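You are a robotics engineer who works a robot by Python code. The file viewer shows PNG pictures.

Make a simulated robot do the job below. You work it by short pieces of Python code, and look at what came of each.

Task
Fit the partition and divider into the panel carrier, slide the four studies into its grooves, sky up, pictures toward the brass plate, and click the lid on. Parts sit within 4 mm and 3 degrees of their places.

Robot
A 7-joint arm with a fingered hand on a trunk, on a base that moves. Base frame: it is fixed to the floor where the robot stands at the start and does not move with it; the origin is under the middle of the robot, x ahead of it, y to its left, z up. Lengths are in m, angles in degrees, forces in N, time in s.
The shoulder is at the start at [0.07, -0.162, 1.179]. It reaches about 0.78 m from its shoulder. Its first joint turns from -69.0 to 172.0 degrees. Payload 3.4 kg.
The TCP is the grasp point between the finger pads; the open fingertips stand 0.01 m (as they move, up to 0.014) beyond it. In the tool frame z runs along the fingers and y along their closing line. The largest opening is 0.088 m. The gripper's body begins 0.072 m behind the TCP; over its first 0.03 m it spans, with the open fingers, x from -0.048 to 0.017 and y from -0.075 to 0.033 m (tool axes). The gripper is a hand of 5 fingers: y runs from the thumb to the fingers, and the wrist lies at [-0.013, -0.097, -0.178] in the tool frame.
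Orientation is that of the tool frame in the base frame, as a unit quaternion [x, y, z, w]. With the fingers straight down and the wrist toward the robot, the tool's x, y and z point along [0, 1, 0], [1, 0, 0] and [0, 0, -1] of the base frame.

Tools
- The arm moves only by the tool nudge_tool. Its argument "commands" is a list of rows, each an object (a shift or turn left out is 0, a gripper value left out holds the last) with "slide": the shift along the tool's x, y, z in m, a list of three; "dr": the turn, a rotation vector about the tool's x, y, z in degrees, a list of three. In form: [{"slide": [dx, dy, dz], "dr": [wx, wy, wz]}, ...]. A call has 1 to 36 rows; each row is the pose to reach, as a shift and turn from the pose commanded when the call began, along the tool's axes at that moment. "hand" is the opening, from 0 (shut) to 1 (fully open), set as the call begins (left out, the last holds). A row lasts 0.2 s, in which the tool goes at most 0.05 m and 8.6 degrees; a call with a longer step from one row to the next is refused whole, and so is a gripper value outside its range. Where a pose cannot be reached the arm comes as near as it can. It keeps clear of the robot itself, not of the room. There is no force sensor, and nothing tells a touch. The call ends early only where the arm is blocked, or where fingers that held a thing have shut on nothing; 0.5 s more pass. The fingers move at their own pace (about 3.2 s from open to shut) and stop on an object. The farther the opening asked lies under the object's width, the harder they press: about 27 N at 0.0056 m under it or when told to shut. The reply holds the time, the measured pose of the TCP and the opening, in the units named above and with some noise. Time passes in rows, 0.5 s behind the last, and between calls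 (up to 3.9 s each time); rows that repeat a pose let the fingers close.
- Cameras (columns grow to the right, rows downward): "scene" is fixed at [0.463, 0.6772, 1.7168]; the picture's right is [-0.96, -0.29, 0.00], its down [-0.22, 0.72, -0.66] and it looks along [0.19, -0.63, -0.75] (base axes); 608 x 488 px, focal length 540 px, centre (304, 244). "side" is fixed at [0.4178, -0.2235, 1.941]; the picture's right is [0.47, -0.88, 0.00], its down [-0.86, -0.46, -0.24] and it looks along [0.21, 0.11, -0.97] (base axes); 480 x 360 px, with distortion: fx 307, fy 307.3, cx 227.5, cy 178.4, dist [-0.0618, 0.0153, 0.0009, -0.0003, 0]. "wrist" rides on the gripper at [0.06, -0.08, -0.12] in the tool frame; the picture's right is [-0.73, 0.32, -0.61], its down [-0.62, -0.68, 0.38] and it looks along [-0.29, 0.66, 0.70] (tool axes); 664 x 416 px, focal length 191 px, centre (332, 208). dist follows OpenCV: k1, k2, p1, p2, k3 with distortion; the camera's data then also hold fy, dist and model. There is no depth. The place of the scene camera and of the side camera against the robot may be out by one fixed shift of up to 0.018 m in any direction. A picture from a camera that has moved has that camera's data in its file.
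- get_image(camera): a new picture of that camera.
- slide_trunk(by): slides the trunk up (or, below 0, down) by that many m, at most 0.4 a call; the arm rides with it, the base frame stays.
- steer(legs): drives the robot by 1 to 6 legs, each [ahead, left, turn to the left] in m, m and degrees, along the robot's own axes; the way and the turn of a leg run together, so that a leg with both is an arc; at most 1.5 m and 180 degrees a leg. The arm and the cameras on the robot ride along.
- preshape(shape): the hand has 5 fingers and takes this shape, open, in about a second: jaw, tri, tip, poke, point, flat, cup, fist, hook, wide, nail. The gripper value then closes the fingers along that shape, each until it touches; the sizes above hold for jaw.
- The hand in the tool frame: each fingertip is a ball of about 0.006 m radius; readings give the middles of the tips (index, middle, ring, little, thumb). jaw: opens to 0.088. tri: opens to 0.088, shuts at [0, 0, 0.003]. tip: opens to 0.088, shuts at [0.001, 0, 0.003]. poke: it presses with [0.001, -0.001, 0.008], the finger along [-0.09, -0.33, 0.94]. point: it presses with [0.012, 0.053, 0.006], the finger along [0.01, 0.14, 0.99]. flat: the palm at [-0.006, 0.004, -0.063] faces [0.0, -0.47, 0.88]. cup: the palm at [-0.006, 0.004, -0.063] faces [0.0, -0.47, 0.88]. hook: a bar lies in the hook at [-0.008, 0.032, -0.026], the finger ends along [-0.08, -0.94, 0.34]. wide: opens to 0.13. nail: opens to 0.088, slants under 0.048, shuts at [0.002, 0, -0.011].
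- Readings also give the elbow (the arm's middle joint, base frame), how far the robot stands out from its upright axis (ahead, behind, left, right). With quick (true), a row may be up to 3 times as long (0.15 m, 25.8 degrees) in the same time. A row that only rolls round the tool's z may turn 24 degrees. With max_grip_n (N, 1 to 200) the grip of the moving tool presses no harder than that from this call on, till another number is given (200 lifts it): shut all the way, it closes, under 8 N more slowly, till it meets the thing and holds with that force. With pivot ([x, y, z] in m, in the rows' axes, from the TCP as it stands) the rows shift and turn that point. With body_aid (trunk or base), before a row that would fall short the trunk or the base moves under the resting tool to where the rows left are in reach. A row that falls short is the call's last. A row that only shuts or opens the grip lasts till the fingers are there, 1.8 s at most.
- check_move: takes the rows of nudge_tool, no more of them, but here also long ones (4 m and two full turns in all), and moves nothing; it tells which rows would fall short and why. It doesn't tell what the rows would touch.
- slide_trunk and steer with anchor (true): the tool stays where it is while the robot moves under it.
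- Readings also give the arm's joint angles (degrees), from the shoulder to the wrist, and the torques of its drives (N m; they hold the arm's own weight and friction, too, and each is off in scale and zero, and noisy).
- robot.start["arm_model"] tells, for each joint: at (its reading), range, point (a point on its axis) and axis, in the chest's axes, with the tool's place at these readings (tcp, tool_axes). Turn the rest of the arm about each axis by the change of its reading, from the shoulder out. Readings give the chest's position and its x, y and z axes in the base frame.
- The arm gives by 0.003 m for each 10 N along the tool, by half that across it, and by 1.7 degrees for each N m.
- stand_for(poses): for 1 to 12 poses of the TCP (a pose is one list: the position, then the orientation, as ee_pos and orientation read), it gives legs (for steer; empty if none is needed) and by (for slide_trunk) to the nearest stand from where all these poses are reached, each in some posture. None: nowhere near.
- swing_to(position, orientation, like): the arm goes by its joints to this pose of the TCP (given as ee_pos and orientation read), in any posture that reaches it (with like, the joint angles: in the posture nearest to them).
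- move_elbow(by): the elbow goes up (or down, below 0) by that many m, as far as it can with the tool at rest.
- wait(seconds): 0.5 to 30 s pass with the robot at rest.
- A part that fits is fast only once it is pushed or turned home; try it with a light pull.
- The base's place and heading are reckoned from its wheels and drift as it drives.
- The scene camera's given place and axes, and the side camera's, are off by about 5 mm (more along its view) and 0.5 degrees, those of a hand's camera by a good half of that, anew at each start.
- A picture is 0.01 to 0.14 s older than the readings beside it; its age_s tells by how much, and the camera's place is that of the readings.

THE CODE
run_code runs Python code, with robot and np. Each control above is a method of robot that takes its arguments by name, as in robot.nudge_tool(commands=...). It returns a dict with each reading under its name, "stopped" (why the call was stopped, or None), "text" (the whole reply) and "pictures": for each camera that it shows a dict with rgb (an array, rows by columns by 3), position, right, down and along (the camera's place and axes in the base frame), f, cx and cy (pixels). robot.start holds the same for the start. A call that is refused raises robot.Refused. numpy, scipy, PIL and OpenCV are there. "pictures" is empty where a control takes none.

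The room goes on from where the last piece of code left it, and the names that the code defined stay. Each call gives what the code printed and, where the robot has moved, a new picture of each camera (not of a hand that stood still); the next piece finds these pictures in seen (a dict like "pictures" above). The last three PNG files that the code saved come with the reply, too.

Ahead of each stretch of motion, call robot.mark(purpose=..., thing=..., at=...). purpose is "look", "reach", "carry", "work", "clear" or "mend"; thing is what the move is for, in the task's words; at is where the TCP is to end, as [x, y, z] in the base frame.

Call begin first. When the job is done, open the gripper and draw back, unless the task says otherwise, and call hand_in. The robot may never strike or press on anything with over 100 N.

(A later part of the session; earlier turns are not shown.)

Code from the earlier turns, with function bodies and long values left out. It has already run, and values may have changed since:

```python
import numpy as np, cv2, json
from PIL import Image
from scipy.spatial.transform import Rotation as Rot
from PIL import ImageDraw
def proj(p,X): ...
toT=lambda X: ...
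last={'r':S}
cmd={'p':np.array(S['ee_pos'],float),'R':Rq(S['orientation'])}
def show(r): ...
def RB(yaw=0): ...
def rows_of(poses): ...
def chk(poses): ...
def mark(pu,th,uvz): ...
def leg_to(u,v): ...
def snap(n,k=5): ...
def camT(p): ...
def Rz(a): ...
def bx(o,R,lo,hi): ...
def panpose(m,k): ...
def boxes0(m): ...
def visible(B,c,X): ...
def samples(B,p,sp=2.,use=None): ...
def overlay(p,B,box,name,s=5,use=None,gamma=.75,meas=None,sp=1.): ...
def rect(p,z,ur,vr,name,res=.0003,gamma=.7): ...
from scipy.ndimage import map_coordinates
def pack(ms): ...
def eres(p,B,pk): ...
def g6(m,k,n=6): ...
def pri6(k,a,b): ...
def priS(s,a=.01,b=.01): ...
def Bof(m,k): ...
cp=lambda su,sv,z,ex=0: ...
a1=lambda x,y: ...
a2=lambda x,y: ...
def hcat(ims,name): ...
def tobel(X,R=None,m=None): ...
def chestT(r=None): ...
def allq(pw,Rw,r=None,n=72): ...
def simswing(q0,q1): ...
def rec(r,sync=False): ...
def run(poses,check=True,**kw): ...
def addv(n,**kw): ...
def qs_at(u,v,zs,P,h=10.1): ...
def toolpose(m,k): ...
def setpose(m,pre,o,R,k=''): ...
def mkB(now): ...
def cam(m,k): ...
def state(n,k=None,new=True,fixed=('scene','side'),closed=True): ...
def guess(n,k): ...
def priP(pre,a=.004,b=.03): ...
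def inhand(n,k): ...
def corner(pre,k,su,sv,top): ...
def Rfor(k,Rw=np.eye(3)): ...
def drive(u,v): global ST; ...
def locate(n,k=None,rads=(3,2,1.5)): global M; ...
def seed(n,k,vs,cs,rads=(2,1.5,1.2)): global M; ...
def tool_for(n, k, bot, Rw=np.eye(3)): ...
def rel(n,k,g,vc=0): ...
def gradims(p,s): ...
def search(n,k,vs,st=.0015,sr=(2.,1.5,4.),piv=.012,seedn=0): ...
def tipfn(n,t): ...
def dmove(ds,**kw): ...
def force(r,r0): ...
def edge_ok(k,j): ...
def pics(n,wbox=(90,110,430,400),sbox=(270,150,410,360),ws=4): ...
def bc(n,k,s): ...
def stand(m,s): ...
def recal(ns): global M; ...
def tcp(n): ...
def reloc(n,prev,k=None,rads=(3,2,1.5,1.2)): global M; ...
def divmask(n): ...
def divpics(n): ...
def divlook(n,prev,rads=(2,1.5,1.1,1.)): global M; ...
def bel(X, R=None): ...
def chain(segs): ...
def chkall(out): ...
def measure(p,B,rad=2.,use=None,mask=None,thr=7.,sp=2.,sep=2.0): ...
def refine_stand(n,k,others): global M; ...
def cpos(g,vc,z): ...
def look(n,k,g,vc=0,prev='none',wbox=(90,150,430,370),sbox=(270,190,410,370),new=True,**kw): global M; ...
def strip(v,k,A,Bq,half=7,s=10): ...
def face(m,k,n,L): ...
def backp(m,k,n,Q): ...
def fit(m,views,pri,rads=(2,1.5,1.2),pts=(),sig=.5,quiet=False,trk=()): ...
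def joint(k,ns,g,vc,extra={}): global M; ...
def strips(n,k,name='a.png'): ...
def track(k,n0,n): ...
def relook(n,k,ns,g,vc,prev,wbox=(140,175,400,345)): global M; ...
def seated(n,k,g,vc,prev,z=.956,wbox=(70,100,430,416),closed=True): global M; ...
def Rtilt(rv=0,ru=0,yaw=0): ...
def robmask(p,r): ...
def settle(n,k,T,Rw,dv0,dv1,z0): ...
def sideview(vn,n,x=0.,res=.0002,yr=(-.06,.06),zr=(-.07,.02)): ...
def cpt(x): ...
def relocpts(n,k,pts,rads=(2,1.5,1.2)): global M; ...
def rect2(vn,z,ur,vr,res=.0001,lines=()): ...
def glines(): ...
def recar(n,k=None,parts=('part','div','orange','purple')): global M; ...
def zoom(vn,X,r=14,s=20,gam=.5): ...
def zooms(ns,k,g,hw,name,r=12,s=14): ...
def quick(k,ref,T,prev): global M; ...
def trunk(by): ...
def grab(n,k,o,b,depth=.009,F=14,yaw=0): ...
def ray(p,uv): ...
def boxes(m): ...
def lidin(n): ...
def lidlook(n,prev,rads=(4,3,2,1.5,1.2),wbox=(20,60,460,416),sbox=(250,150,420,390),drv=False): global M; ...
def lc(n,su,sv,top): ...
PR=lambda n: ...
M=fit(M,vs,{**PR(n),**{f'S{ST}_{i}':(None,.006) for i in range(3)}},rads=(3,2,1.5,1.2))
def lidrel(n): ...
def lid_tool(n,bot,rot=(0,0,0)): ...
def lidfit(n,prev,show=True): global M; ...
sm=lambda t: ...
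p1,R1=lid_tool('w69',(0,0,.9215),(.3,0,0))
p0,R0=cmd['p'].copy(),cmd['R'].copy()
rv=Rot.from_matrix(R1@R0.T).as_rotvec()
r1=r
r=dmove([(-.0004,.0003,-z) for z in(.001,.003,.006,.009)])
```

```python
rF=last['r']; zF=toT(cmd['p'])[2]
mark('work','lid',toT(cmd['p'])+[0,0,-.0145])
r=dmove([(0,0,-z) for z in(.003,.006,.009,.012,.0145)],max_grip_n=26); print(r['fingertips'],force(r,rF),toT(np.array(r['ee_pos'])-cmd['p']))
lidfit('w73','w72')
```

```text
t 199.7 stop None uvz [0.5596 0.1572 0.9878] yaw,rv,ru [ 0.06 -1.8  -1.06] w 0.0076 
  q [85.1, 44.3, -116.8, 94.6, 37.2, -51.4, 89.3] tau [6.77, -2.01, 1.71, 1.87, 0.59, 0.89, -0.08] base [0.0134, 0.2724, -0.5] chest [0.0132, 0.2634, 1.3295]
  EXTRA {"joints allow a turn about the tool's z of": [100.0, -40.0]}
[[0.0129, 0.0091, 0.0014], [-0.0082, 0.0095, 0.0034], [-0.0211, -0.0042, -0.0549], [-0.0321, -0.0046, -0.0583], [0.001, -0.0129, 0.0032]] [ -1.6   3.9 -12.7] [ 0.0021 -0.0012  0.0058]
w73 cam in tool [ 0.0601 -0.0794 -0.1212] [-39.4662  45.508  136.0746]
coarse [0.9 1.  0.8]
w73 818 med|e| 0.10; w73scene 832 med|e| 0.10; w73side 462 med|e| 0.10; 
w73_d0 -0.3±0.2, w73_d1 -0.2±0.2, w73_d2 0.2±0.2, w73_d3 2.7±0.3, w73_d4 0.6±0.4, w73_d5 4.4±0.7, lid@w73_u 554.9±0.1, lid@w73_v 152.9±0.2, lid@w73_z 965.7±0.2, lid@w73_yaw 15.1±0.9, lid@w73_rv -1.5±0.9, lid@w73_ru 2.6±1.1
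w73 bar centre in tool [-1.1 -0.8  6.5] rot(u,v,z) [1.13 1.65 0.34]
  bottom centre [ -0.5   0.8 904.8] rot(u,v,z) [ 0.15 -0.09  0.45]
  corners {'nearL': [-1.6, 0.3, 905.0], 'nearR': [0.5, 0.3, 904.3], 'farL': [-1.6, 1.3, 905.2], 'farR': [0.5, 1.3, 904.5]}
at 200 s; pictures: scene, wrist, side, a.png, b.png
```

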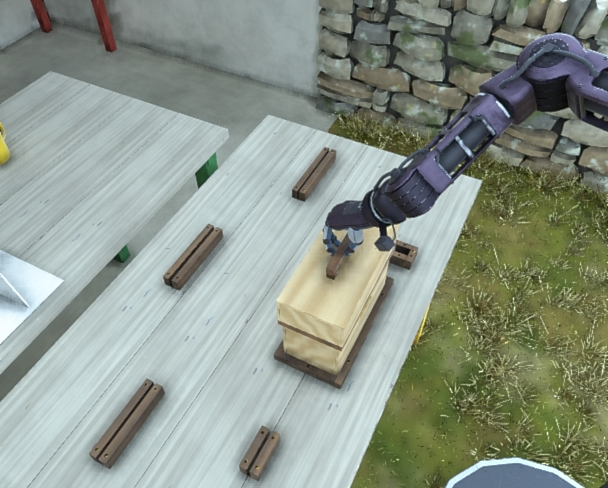

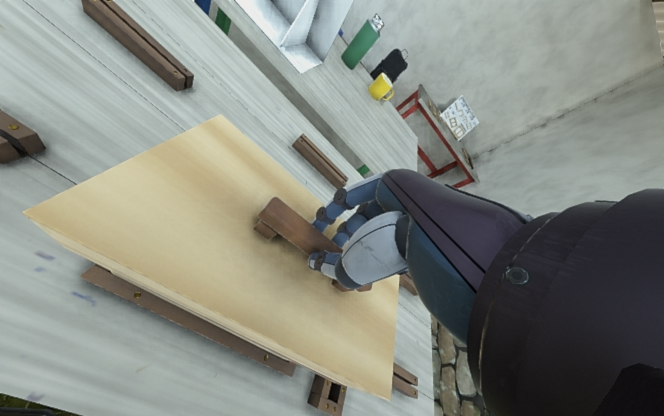

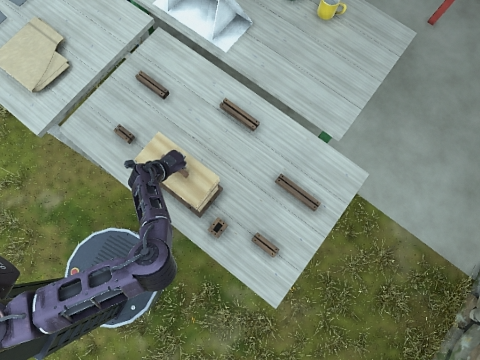

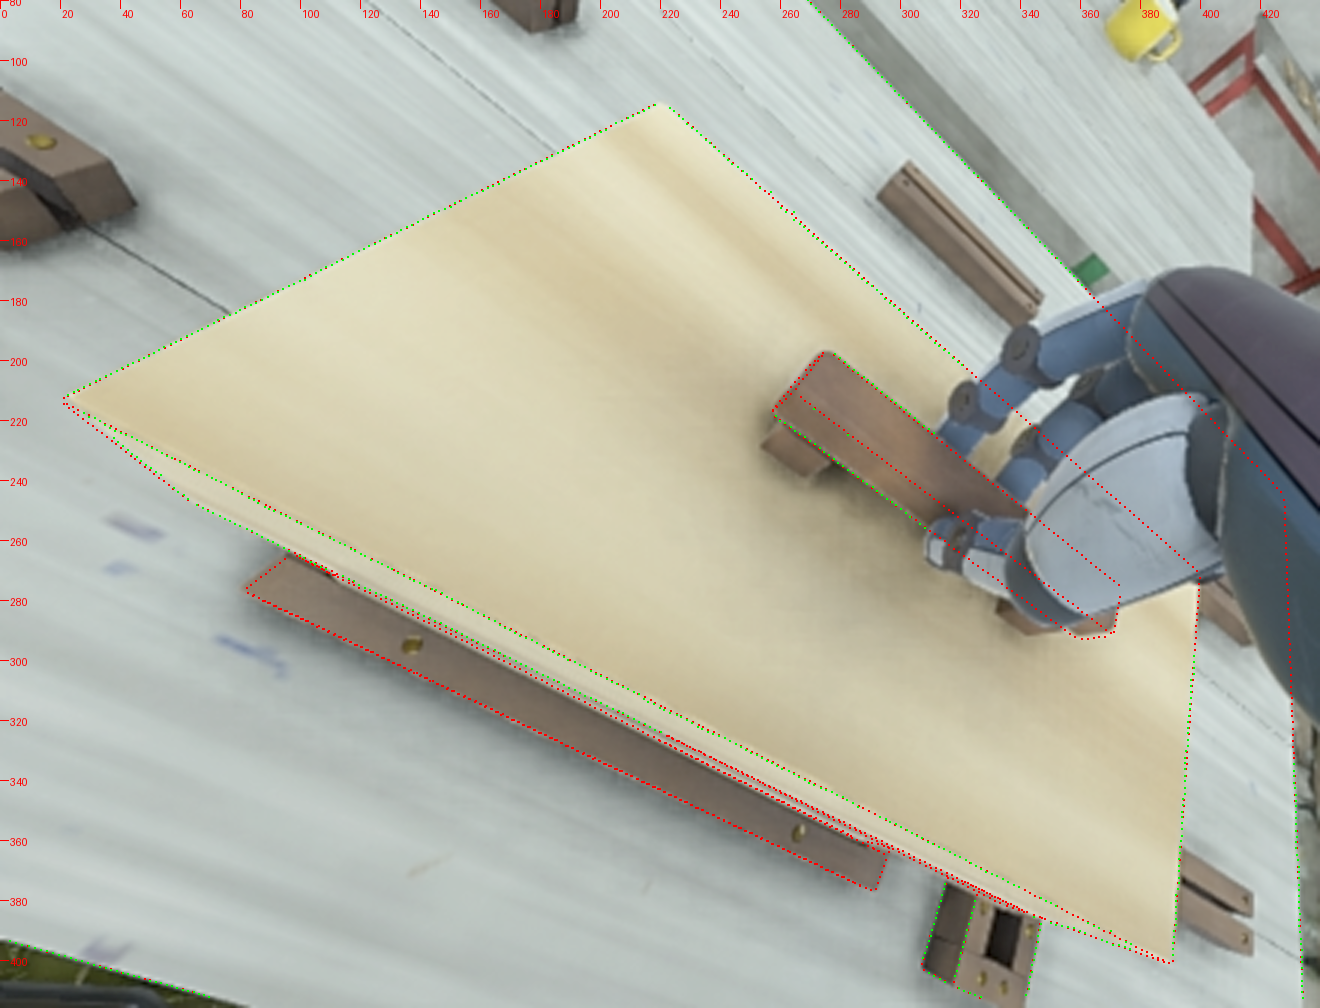

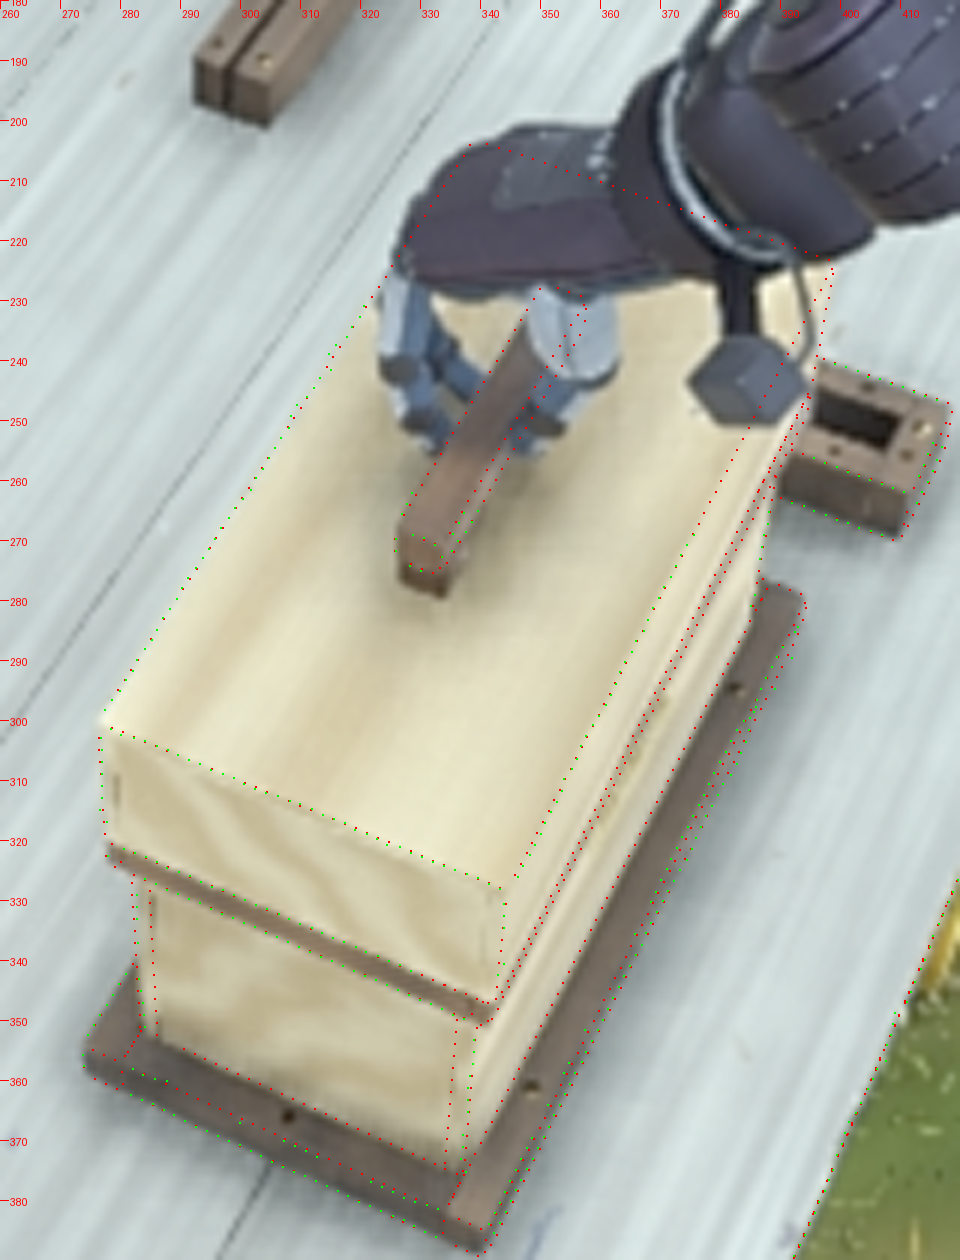

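```python
def prof(vn,face='end'):
    p=cam(M,vn); zs=np.arange(.884,.925,.001); im=p['rgb'].astype(float).mean(2); out=[]
    for z in zs:
        X=np.array([cpos(a,M['b']+M['e'],z) for a in np.linspace(-.05,.05,120)]) if face=='end' else np.array([cpos(a,-M['b']-M['e'],z) for a in np.linspace(-.05,.05,120)])
        q=proj(p,X)-.5; out.append(map_coordinates(im,[q[:,1],q[:,0]],order=3).mean())
    return zs,np.array(out)
I=Image.new('RGB',(1300,600),'white'); D=ImageDraw.Draw(I)
for j,(sfx,fc) in enumerate((('scene','end'),('side','other'))):
    for vn,col in(('w64','blue'),('w72','green'),('w73','red')):
        zs_,pr_=prof(vn+sfx,fc); D.line([(20+650*j+(z-.884)*15000,580-2.4*a) for z,a in zip(zs_,pr_)],fill=col,width=2)
    for z in np.arange(.885,.925,.005): x=20+650*j+(z-.884)*15000; D.line([(x,0),(x,580)],fill=(220,220,220)); D.text((x-10,585),'%d'%round(z*1000),fill='black')
I.save('a.png')
```

```text
at 200 s; pictures: a.png
```

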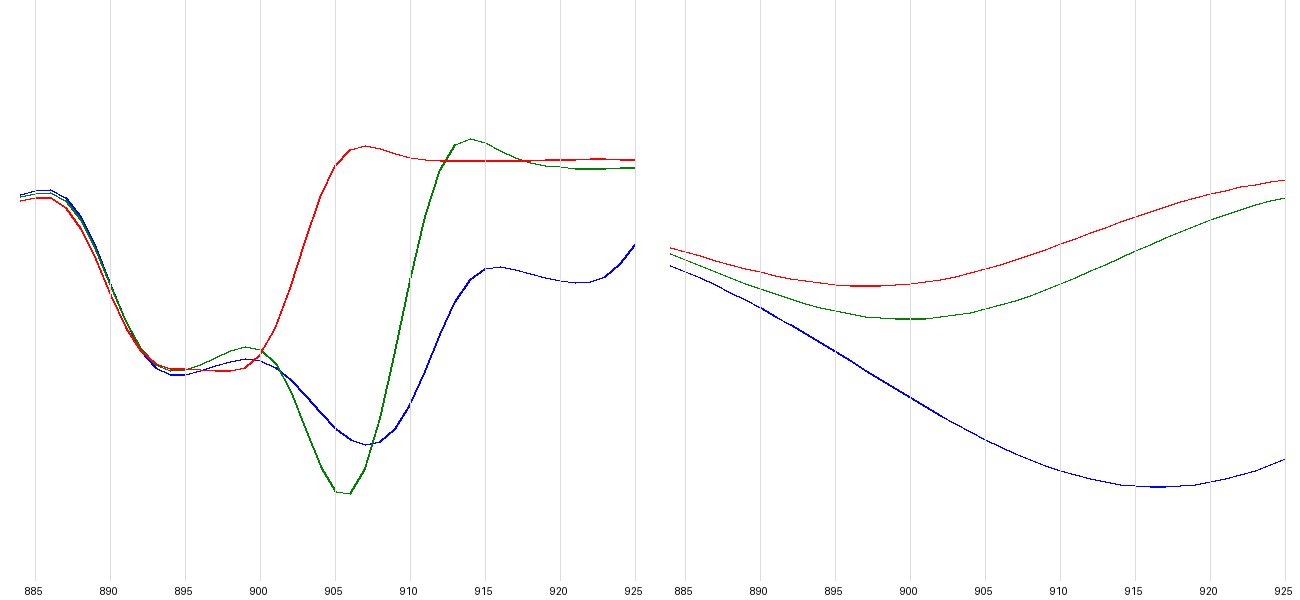

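```python
mark('work','lid',toT(cmd['p'])+[0,0,-.004])
r=dmove([(0,0,-z) for z in(.002,.004)]); print(r['fingertips'],force(r,rF),toT(np.array(r['ee_pos'])-cmd['p']))
lidfit('w74','w73',False)
```

```text
t 200.6 stop None uvz [0.5586 0.1593 0.9866] yaw,rv,ru [ 0.47 -1.88 -0.96] w 0.0086 
  q [84.7, 44.2, -116.7, 94.4, 36.7, -51.1, 89.4] tau [5.08, 0.66, 0.0, 0.21, 0.56, 0.07, -0.12] base [0.0134, 0.2725, -0.5] chest [0.0113, 0.2653, 1.3281]
  EXTRA {"joints allow a turn about the tool's z of": [100.0, -40.0]}
[[0.0062, 0.0101, 0.0032], [-0.0059, 0.0091, 0.0021], [-0.0211, -0.0042, -0.0549], [-0.0321, -0.0046, -0.0583], [-0.0009, -0.0119, 0.0023]] [  0.3  -0.2 -16.5] [0.0011 0.0009 0.0086]
w74 cam in tool [ 0.0594 -0.0785 -0.1197] [-39.4819  45.6042 136.1993]
coarse [-1.4 -1.  -0.5]
w74 784 med|e| 0.10; w74scene 820 med|e| 0.10; w74side 462 med|e| 0.10; 
w74_d0 -1.3±0.2, w74_d1 1.0±0.2, w74_d2 1.2±0.2, w74_d3 0.7±0.3, w74_d4 0.7±0.4, w74_d5 2.0±0.7, lid@w74_u 554.8±0.1, lid@w74_v 152.9±0.2, lid@w74_z 965.7±0.2, lid@w74_yaw 15.6±0.8, lid@w74_rv -3.1±0.9, lid@w74_ru 3.0±1.0
w74 bar centre in tool [-3.3  0.4  5. ] rot(u,v,z) [1.11 1.7  0.21]
  bottom centre [ -0.5   0.7 904.8] rot(u,v,z) [ 0.17 -0.18  0.48]
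  corners {'nearL': [-1.6, 0.2, 905.0], 'nearR': [0.6, 0.2, 904.2], 'farL': [-1.6, 1.3, 905.4], 'farR': [0.6, 1.3, 904.6]}
at 201 s; pictures: scene, wrist, side
```

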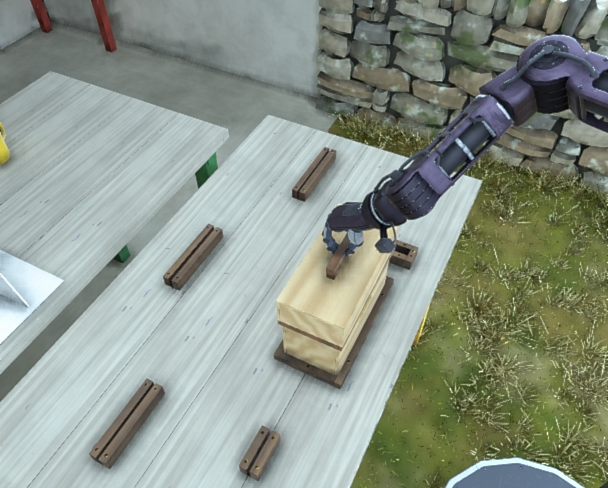

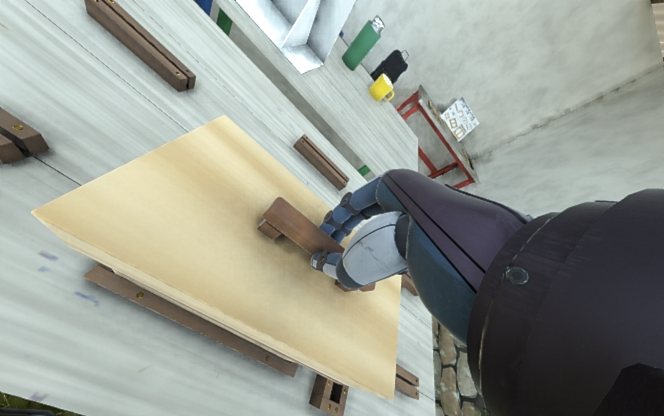

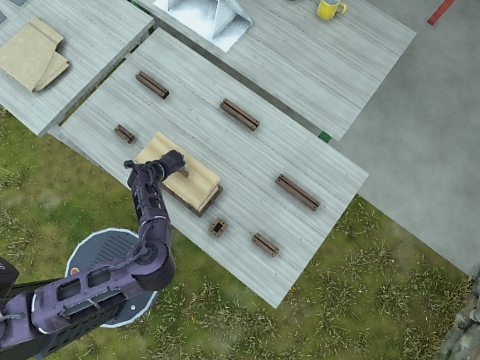

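```python
mark('work','lid',toT(cmd['p'])+[0,0,.014])
r=dmove([(0,0,z) for z in(.005,.01,.0125,.014)],max_grip_n=18); print(r['fingertips'],force(r,rF),toT(np.array(r['ee_pos'])-cmd['p']))
lidfit('w75','w74')
```

```text
t 201.8 stop None uvz [0.5579 0.1582 0.9896] yaw,rv,ru [ 0.63 -1.16 -1.11] w 0.0091 
  q [85.6, 44.8, -116.5, 95.5, 38.2, -51.7, 88.1] tau [14.08, 0.41, 5.41, 0.23, -0.53, -0.06, 0.05] base [0.0134, 0.2724, -0.5] chest [0.0143, 0.2634, 1.3291]
  EXTRA {"joints allow a turn about the tool's z of": [100.0, -40.0]}
[[0.0052, 0.0111, 0.0026], [-0.0074, 0.0107, 0.0049], [-0.0211, -0.0042, -0.0549], [-0.0321, -0.0046, -0.0583], [-0.0009, -0.0119, 0.0023]] [-2.6 -1.1  3.3] [ 0.0004 -0.0002 -0.0024]
w75 cam in tool [ 0.0596 -0.0788 -0.1209] [-39.29    45.689  136.2101]
coarse [-0.5 -0.7 -1.3]
w75 767 med|e| 0.10; w75scene 849 med|e| 0.10; w75side 463 med|e| 0.10; 
w75_d0 -0.1±0.2, w75_d1 0.8±0.2, w75_d2 1.4±0.2, w75_d3 -0.4±0.3, w75_d4 0.2±0.4, w75_d5 2.0±0.6, lid@w75_u 555.1±0.1, lid@w75_v 151.7±0.2, lid@w75_z 969.0±0.2, lid@w75_yaw 0.9±0.8, lid@w75_rv 6.1±1.4, lid@w75_ru 8.4±1.1
w75 bar centre in tool [-3.8  0.6  6.1] rot(u,v,z) [ 1.48  1.55 -0.86]
  bottom centre [ -0.8  -0.1 908.1] rot(u,v,z) [ 0.48  0.35 -0.36]
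  corners {'nearL': [0.1, 0.3, 909.6], 'nearR': [-1.6, 0.3, 907.3], 'farL': [0.1, -0.5, 908.8], 'farR': [-1.6, -0.5, 906.6]}
at 202 s; pictures: scene, wrist, side, a.png, b.png
```

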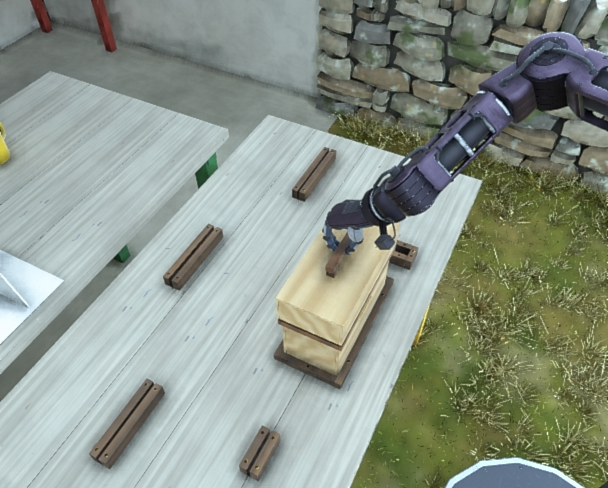

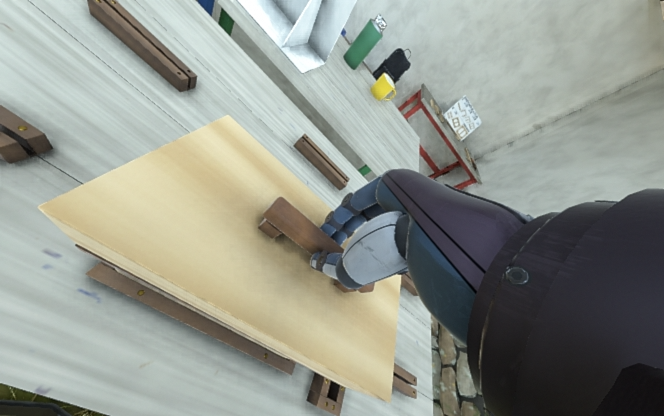

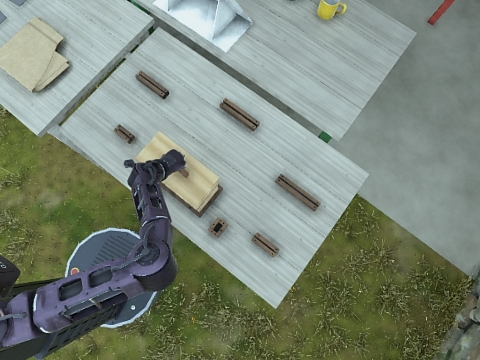

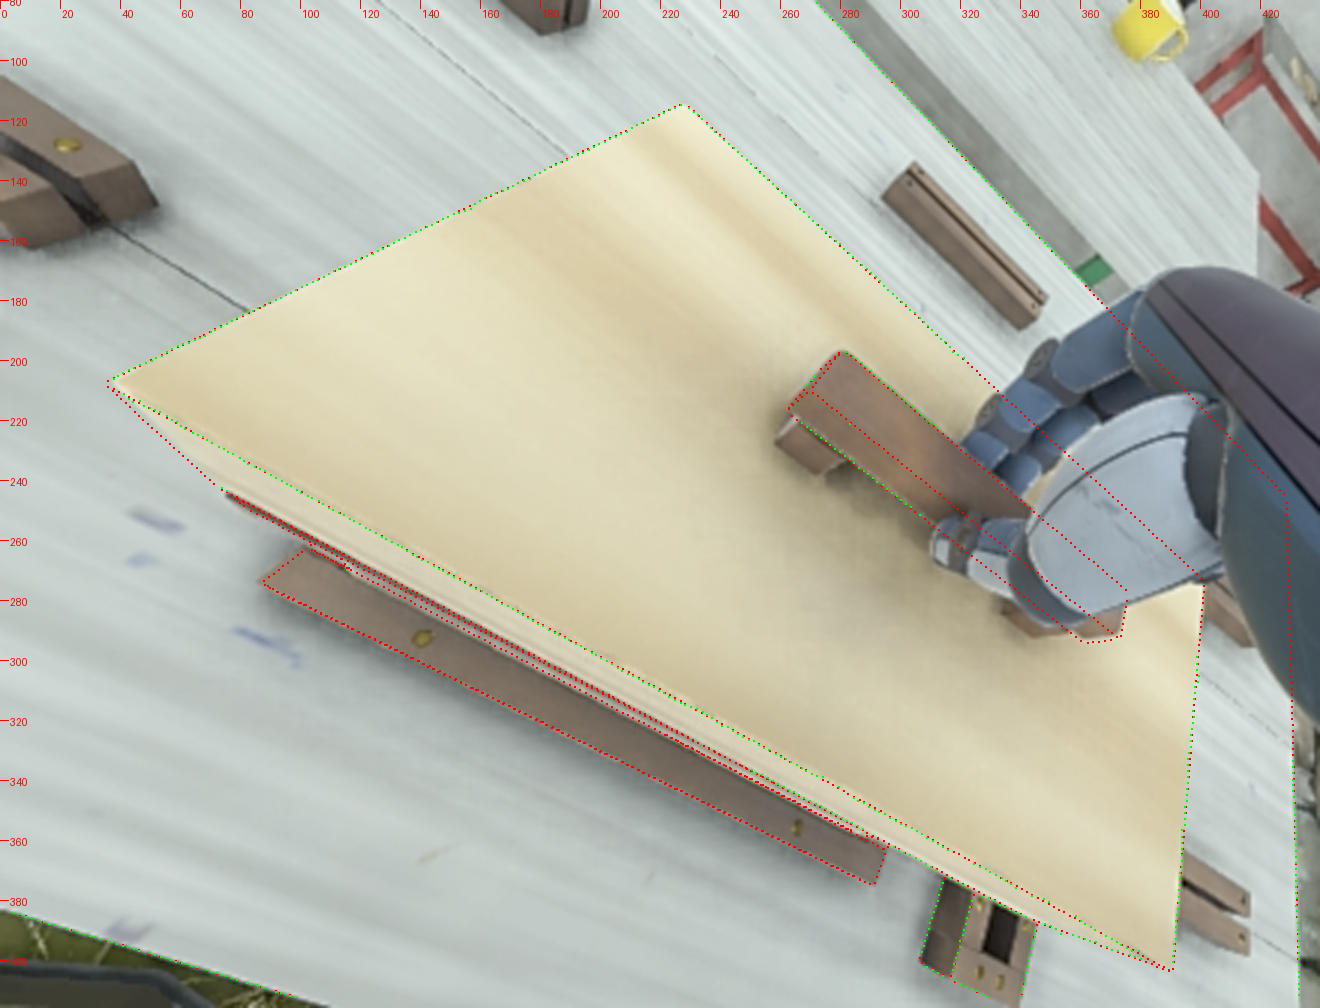

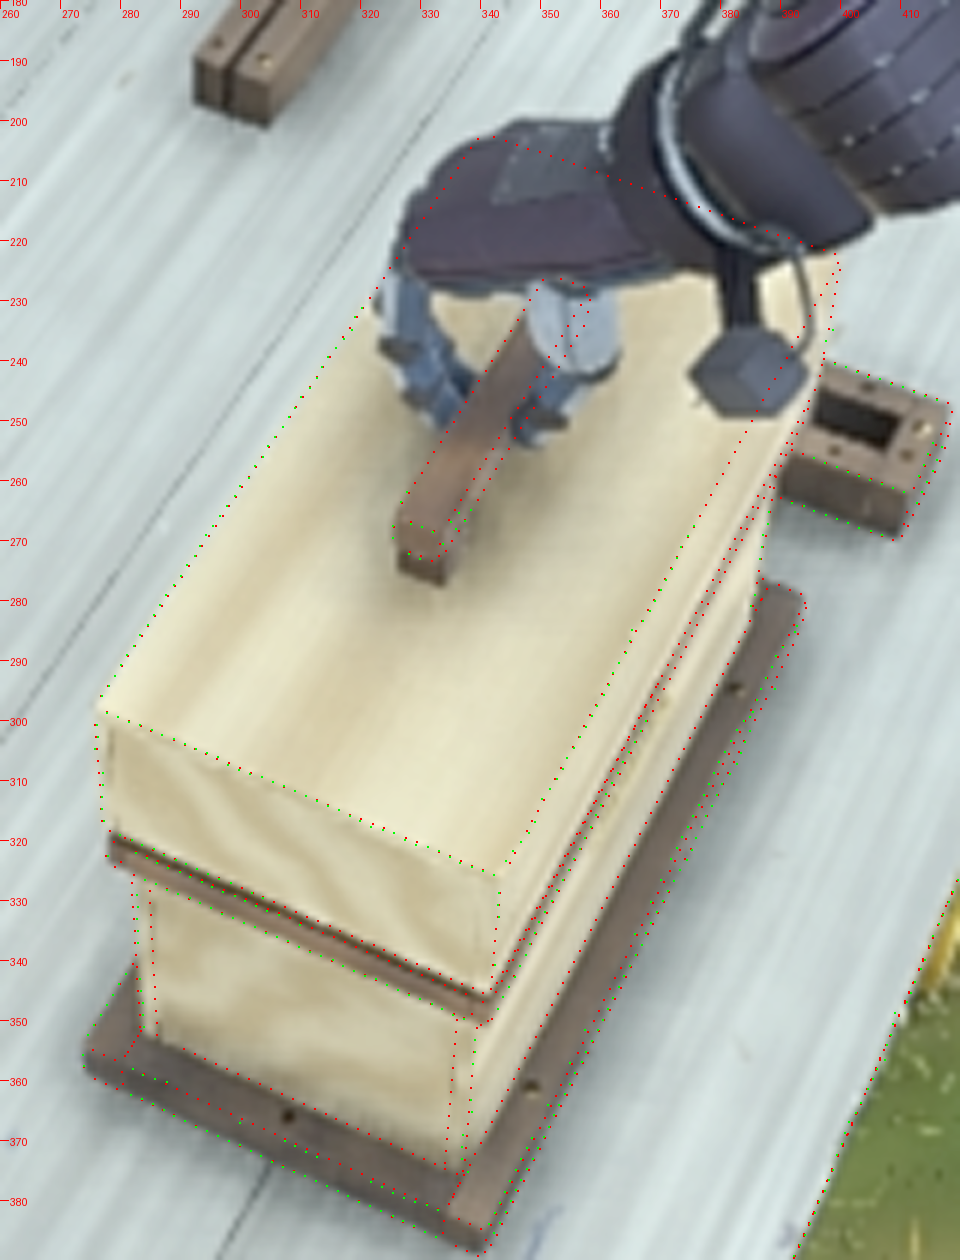

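```python
mark('mend','lid',toT(cmd['p'])+[0,0,.022])
r=trunk(.022); print(r['fingertips'],force(r,rF),toT(np.array(r['ee_pos'])-cmd['p']))
lidfit('w76','w75')
```

```text
t 202.8 stop None uvz [0.5588 0.1583 1.0124] yaw,rv,ru [ 0.47 -1.24 -1.02] w 0.0091 
  q [86.9, 44.4, -118.2, 95.6, 38.4, -51.2, 89.2] tau [13.85, 0.64, 5.43, 0.1, -0.56, -0.02, 0.04] base [0.0134, 0.2724, -0.5] chest [0.0147, 0.2645, 1.3497]
[[0.0052, 0.0111, 0.0026], [-0.0074, 0.0096, 0.0033], [-0.0211, -0.0042, -0.0549], [-0.0321, -0.0046, -0.0583], [0.0007, -0.0119, 0.0021]] [-2.  -1.   2.6] [ 0.0013 -0.0001 -0.0016]
w76 cam in tool [ 0.059  -0.0793 -0.1189] [-39.3323  45.6582 136.0761]
coarse [-0.1 -0.8 -7.2]
w76 913 med|e| 0.10; w76scene 974 med|e| 0.10; w76side 468 med|e| 0.10; 
w76_d0 -0.5±0.1, w76_d1 1.8±0.2, w76_d2 2.3±0.1, w76_d3 -0.7±0.3, w76_d4 0.6±0.3, w76_d5 2.0±0.5, lid@w76_u 555.3±0.1, lid@w76_v 152.8±0.1, lid@w76_z 990.7±0.1, lid@w76_yaw -127.6±0.6, lid@w76_rv -5.1±0.9, lid@w76_ru 3.7±1.0
w76 bar centre in tool [-2.9  0.4  6.2] rot(u,v,z) [ 1.17  1.03 -8.16]
  bottom centre [  0.1   0.8 929.7] rot(u,v,z) [ 0.23 -0.28 -7.73]
  corners {'nearL': [18.5, 8.1, 930.0], 'nearR': [-17.1, 10.5, 928.9], 'farL': [17.3, -9.0, 930.6], 'farR': [-18.3, -6.6, 929.4]}
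at 203 s; pictures: scene, wrist, side, a.png, b.png
```

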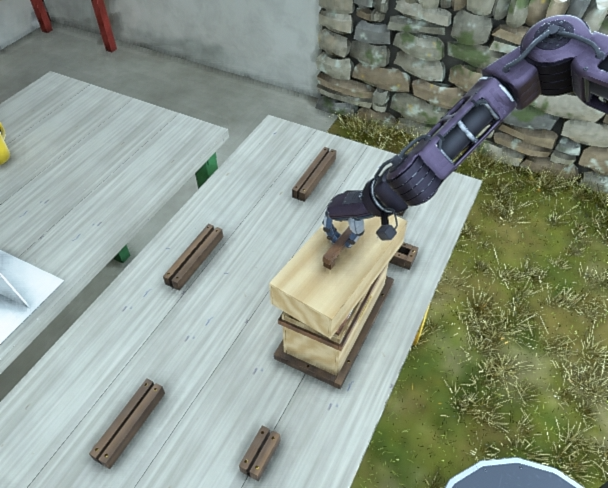

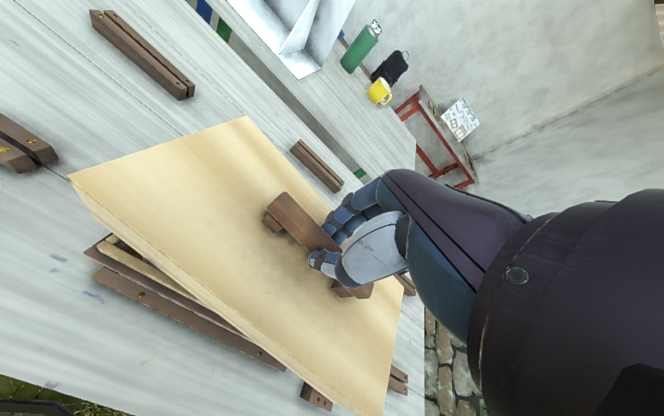

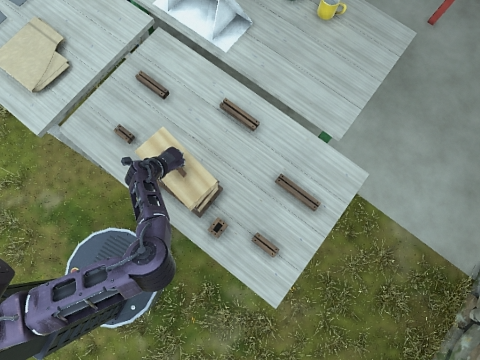

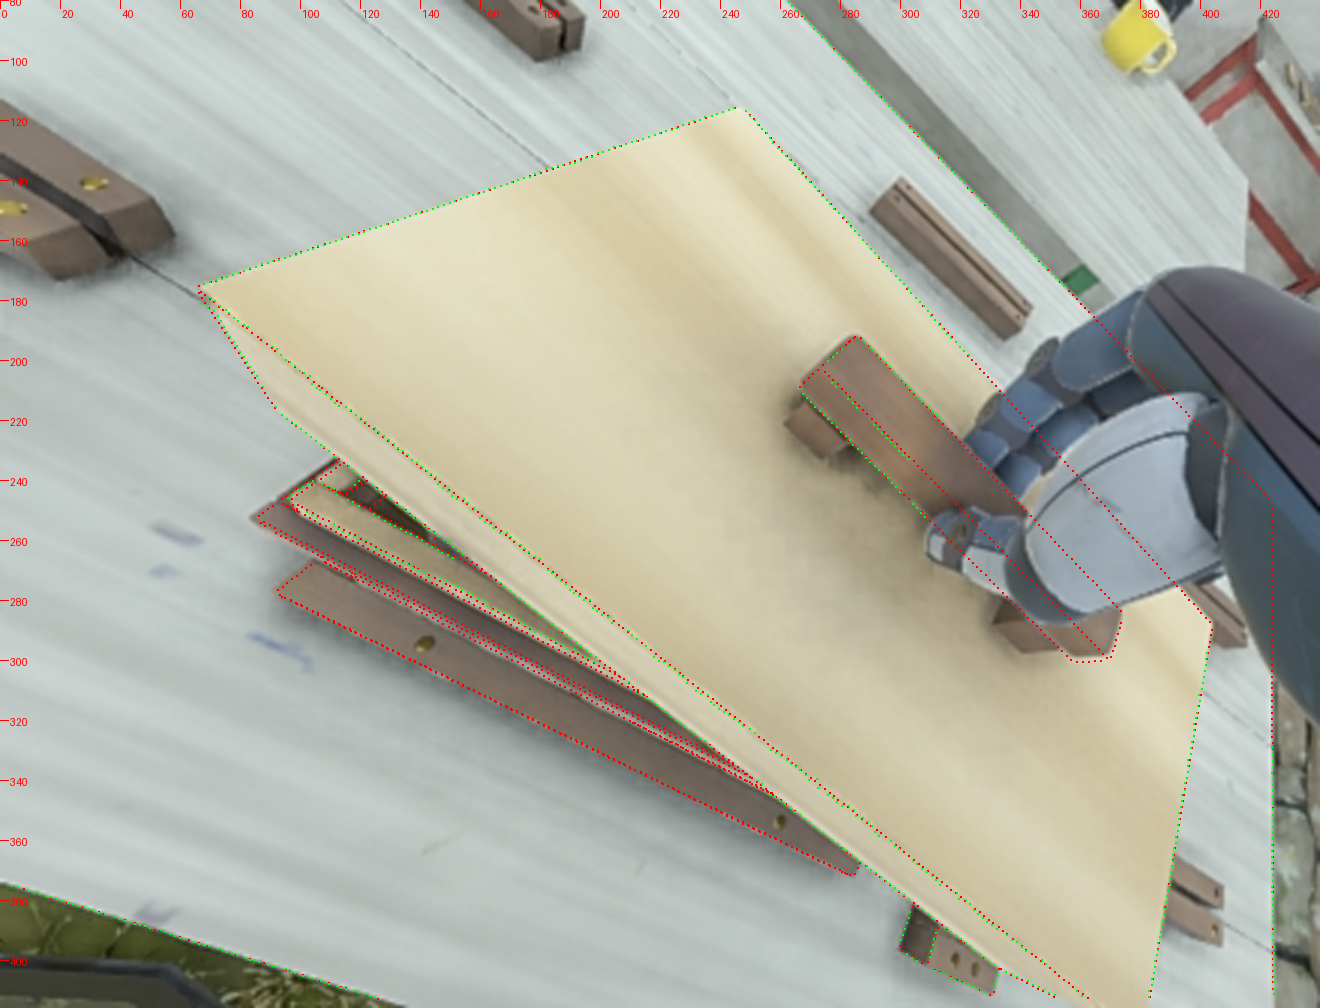

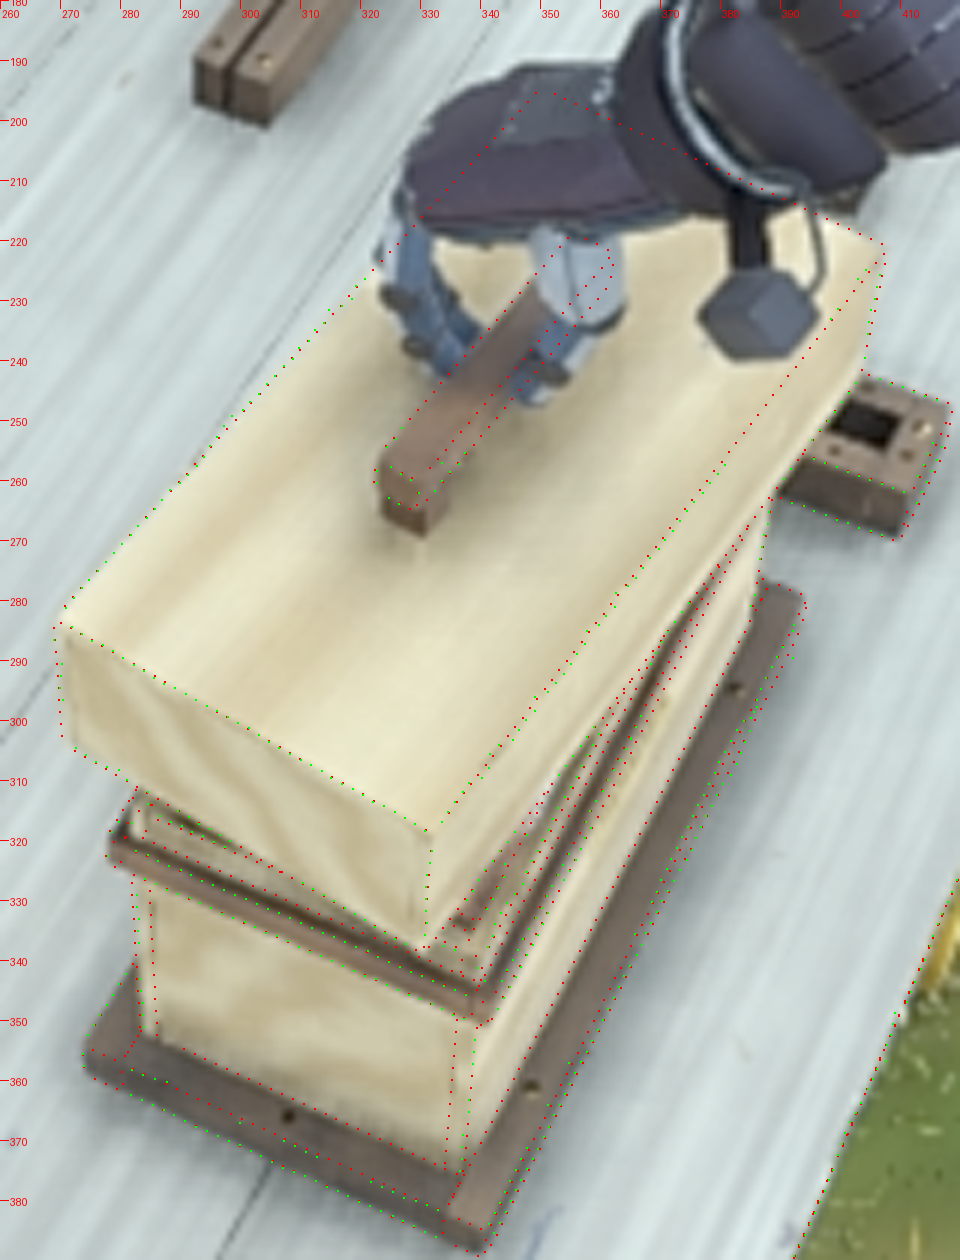

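```python
lidfit('w77','w76',show=True)
```

```text
w77 cam in tool [ 0.059  -0.0793 -0.1189] [-39.3323  45.6582 136.0761]
coarse [-0.4  0.  -0.2]
w77 926 med|e| 0.11; w77scene 969 med|e| 0.10; w77side 468 med|e| 0.10; 
w77_d0 -0.5±0.1, w77_d1 1.6±0.2, w77_d2 2.3±0.1, w77_d3 -0.5±0.3, w77_d4 0.8±0.3, w77_d5 1.9±0.5, lid@w77_u 555.0±0.1, lid@w77_v 152.8±0.1, lid@w77_z 990.8±0.1, lid@w77_yaw -127.0±0.6, lid@w77_rv -10.4±0.8, lid@w77_ru 2.2±1.0
w77 bar centre in tool [-2.7 -0.   6.1] rot(u,v,z) [ 1.09  0.71 -8.12]
  bottom centre [  0.2   0.7 929.8] rot(u,v,z) [ 0.16 -0.59 -7.69]
  corners {'nearL': [18.4, 8.0, 929.7], 'nearR': [-17.0, 10.4, 928.7], 'farL': [17.3, -9.0, 930.9], 'farR': [-18.1, -6.6, 930.0]}
at 203 s; pictures: a.png, b.png
```

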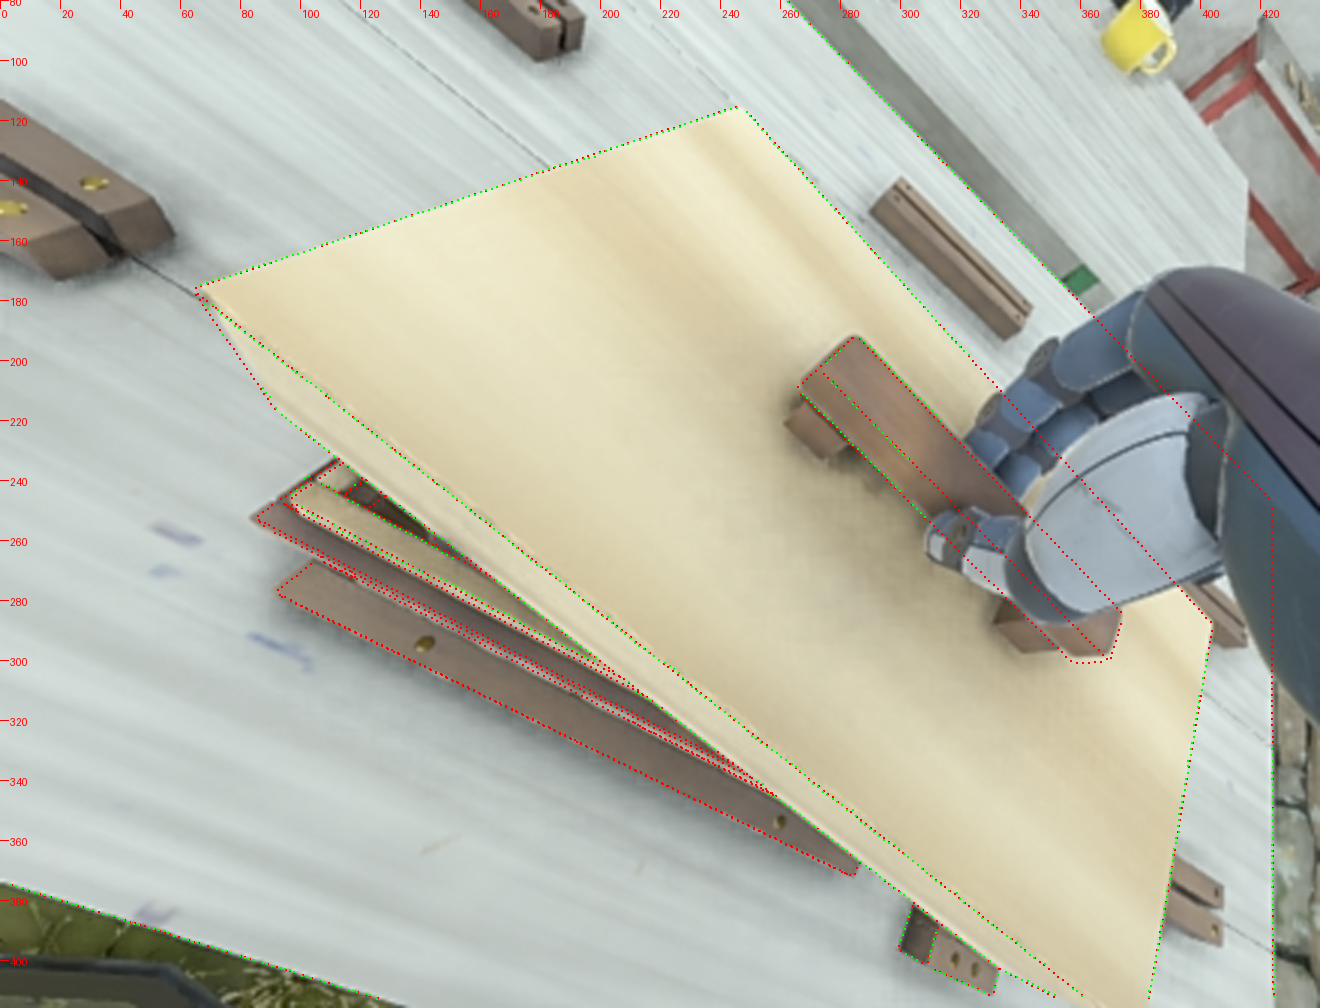

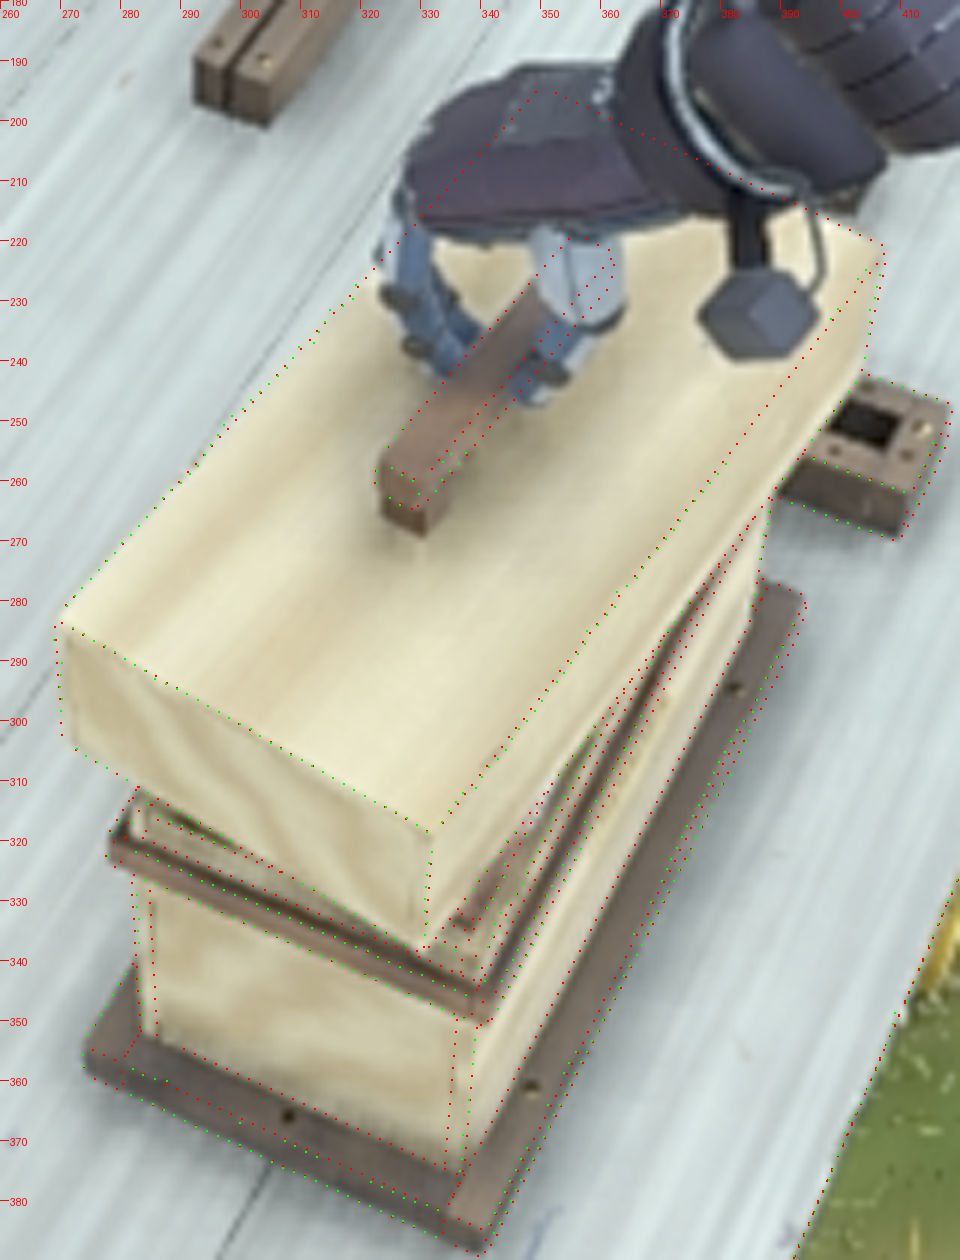

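```python
print(toT(cmd['p']), tcp('w77'))
mark('mend','lid',toT(cmd['p'])+[0,0,-.004])
N=13
r=dmove([(0,0,-.004*(i+1)/N,5.0*(i+1)/N) for i in range(N)])
print(force(r,rF))
lidfit('w78','w77')
```

```text
[0.5575 0.1584 1.014 ] [0.5579 0.1529 1.017 ]
t 206.0 stop None uvz [0.5585 0.1587 1.0102] yaw,rv,ru [ 5.34 -1.39 -1.2 ] w 0.0088 
  q [86.9, 45.1, -118.9, 95.0, 38.4, -47.1, 84.6] tau [13.84, 0.43, 5.06, 0.3, -0.48, 0.14, -0.02] base [0.0134, 0.2724, -0.5] chest [0.0145, 0.2647, 1.3497]
  EXTRA {"joints allow a turn about the tool's z of": [100.0, -30.0]}
[-2.4 -0.6  2.3]
w78 cam in tool [ 0.0573 -0.0806 -0.1198] [-39.19    45.4039 136.0915]
coarse [0.6 0.1 5. ]
w78 857 med|e| 0.10; w78scene 915 med|e| 0.10; w78side 463 med|e| 0.10; 
w78_d0 1.5±0.2, w78_d1 2.4±0.2, w78_d2 0.5±0.2, w78_d3 -0.1±0.3, w78_d4 -0.9±0.4, w78_d5 1.7±0.7, lid@w78_u 555.5±0.1, lid@w78_v 153.2±0.2, lid@w78_z 987.3±0.2, lid@w78_yaw 48.4±0.8, lid@w78_rv -4.5±0.9, lid@w78_ru 6.7±0.9
w78 bar centre in tool [-1.9  0.1  6.1] rot(u,v,z) [ 1.6   0.9  -2.99]
  bottom centre [  0.2   1.3 926.4] rot(u,v,z) [ 0.38 -0.27  2.36]
  corners {'nearL': [-5.2, -1.4, 926.9], 'nearR': [5.7, -1.2, 925.2], 'farL': [-5.3, 3.8, 927.5], 'farR': [5.6, 4.0, 925.8]}
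at 206 s; pictures: scene, wrist, side, a.png, b.png
```

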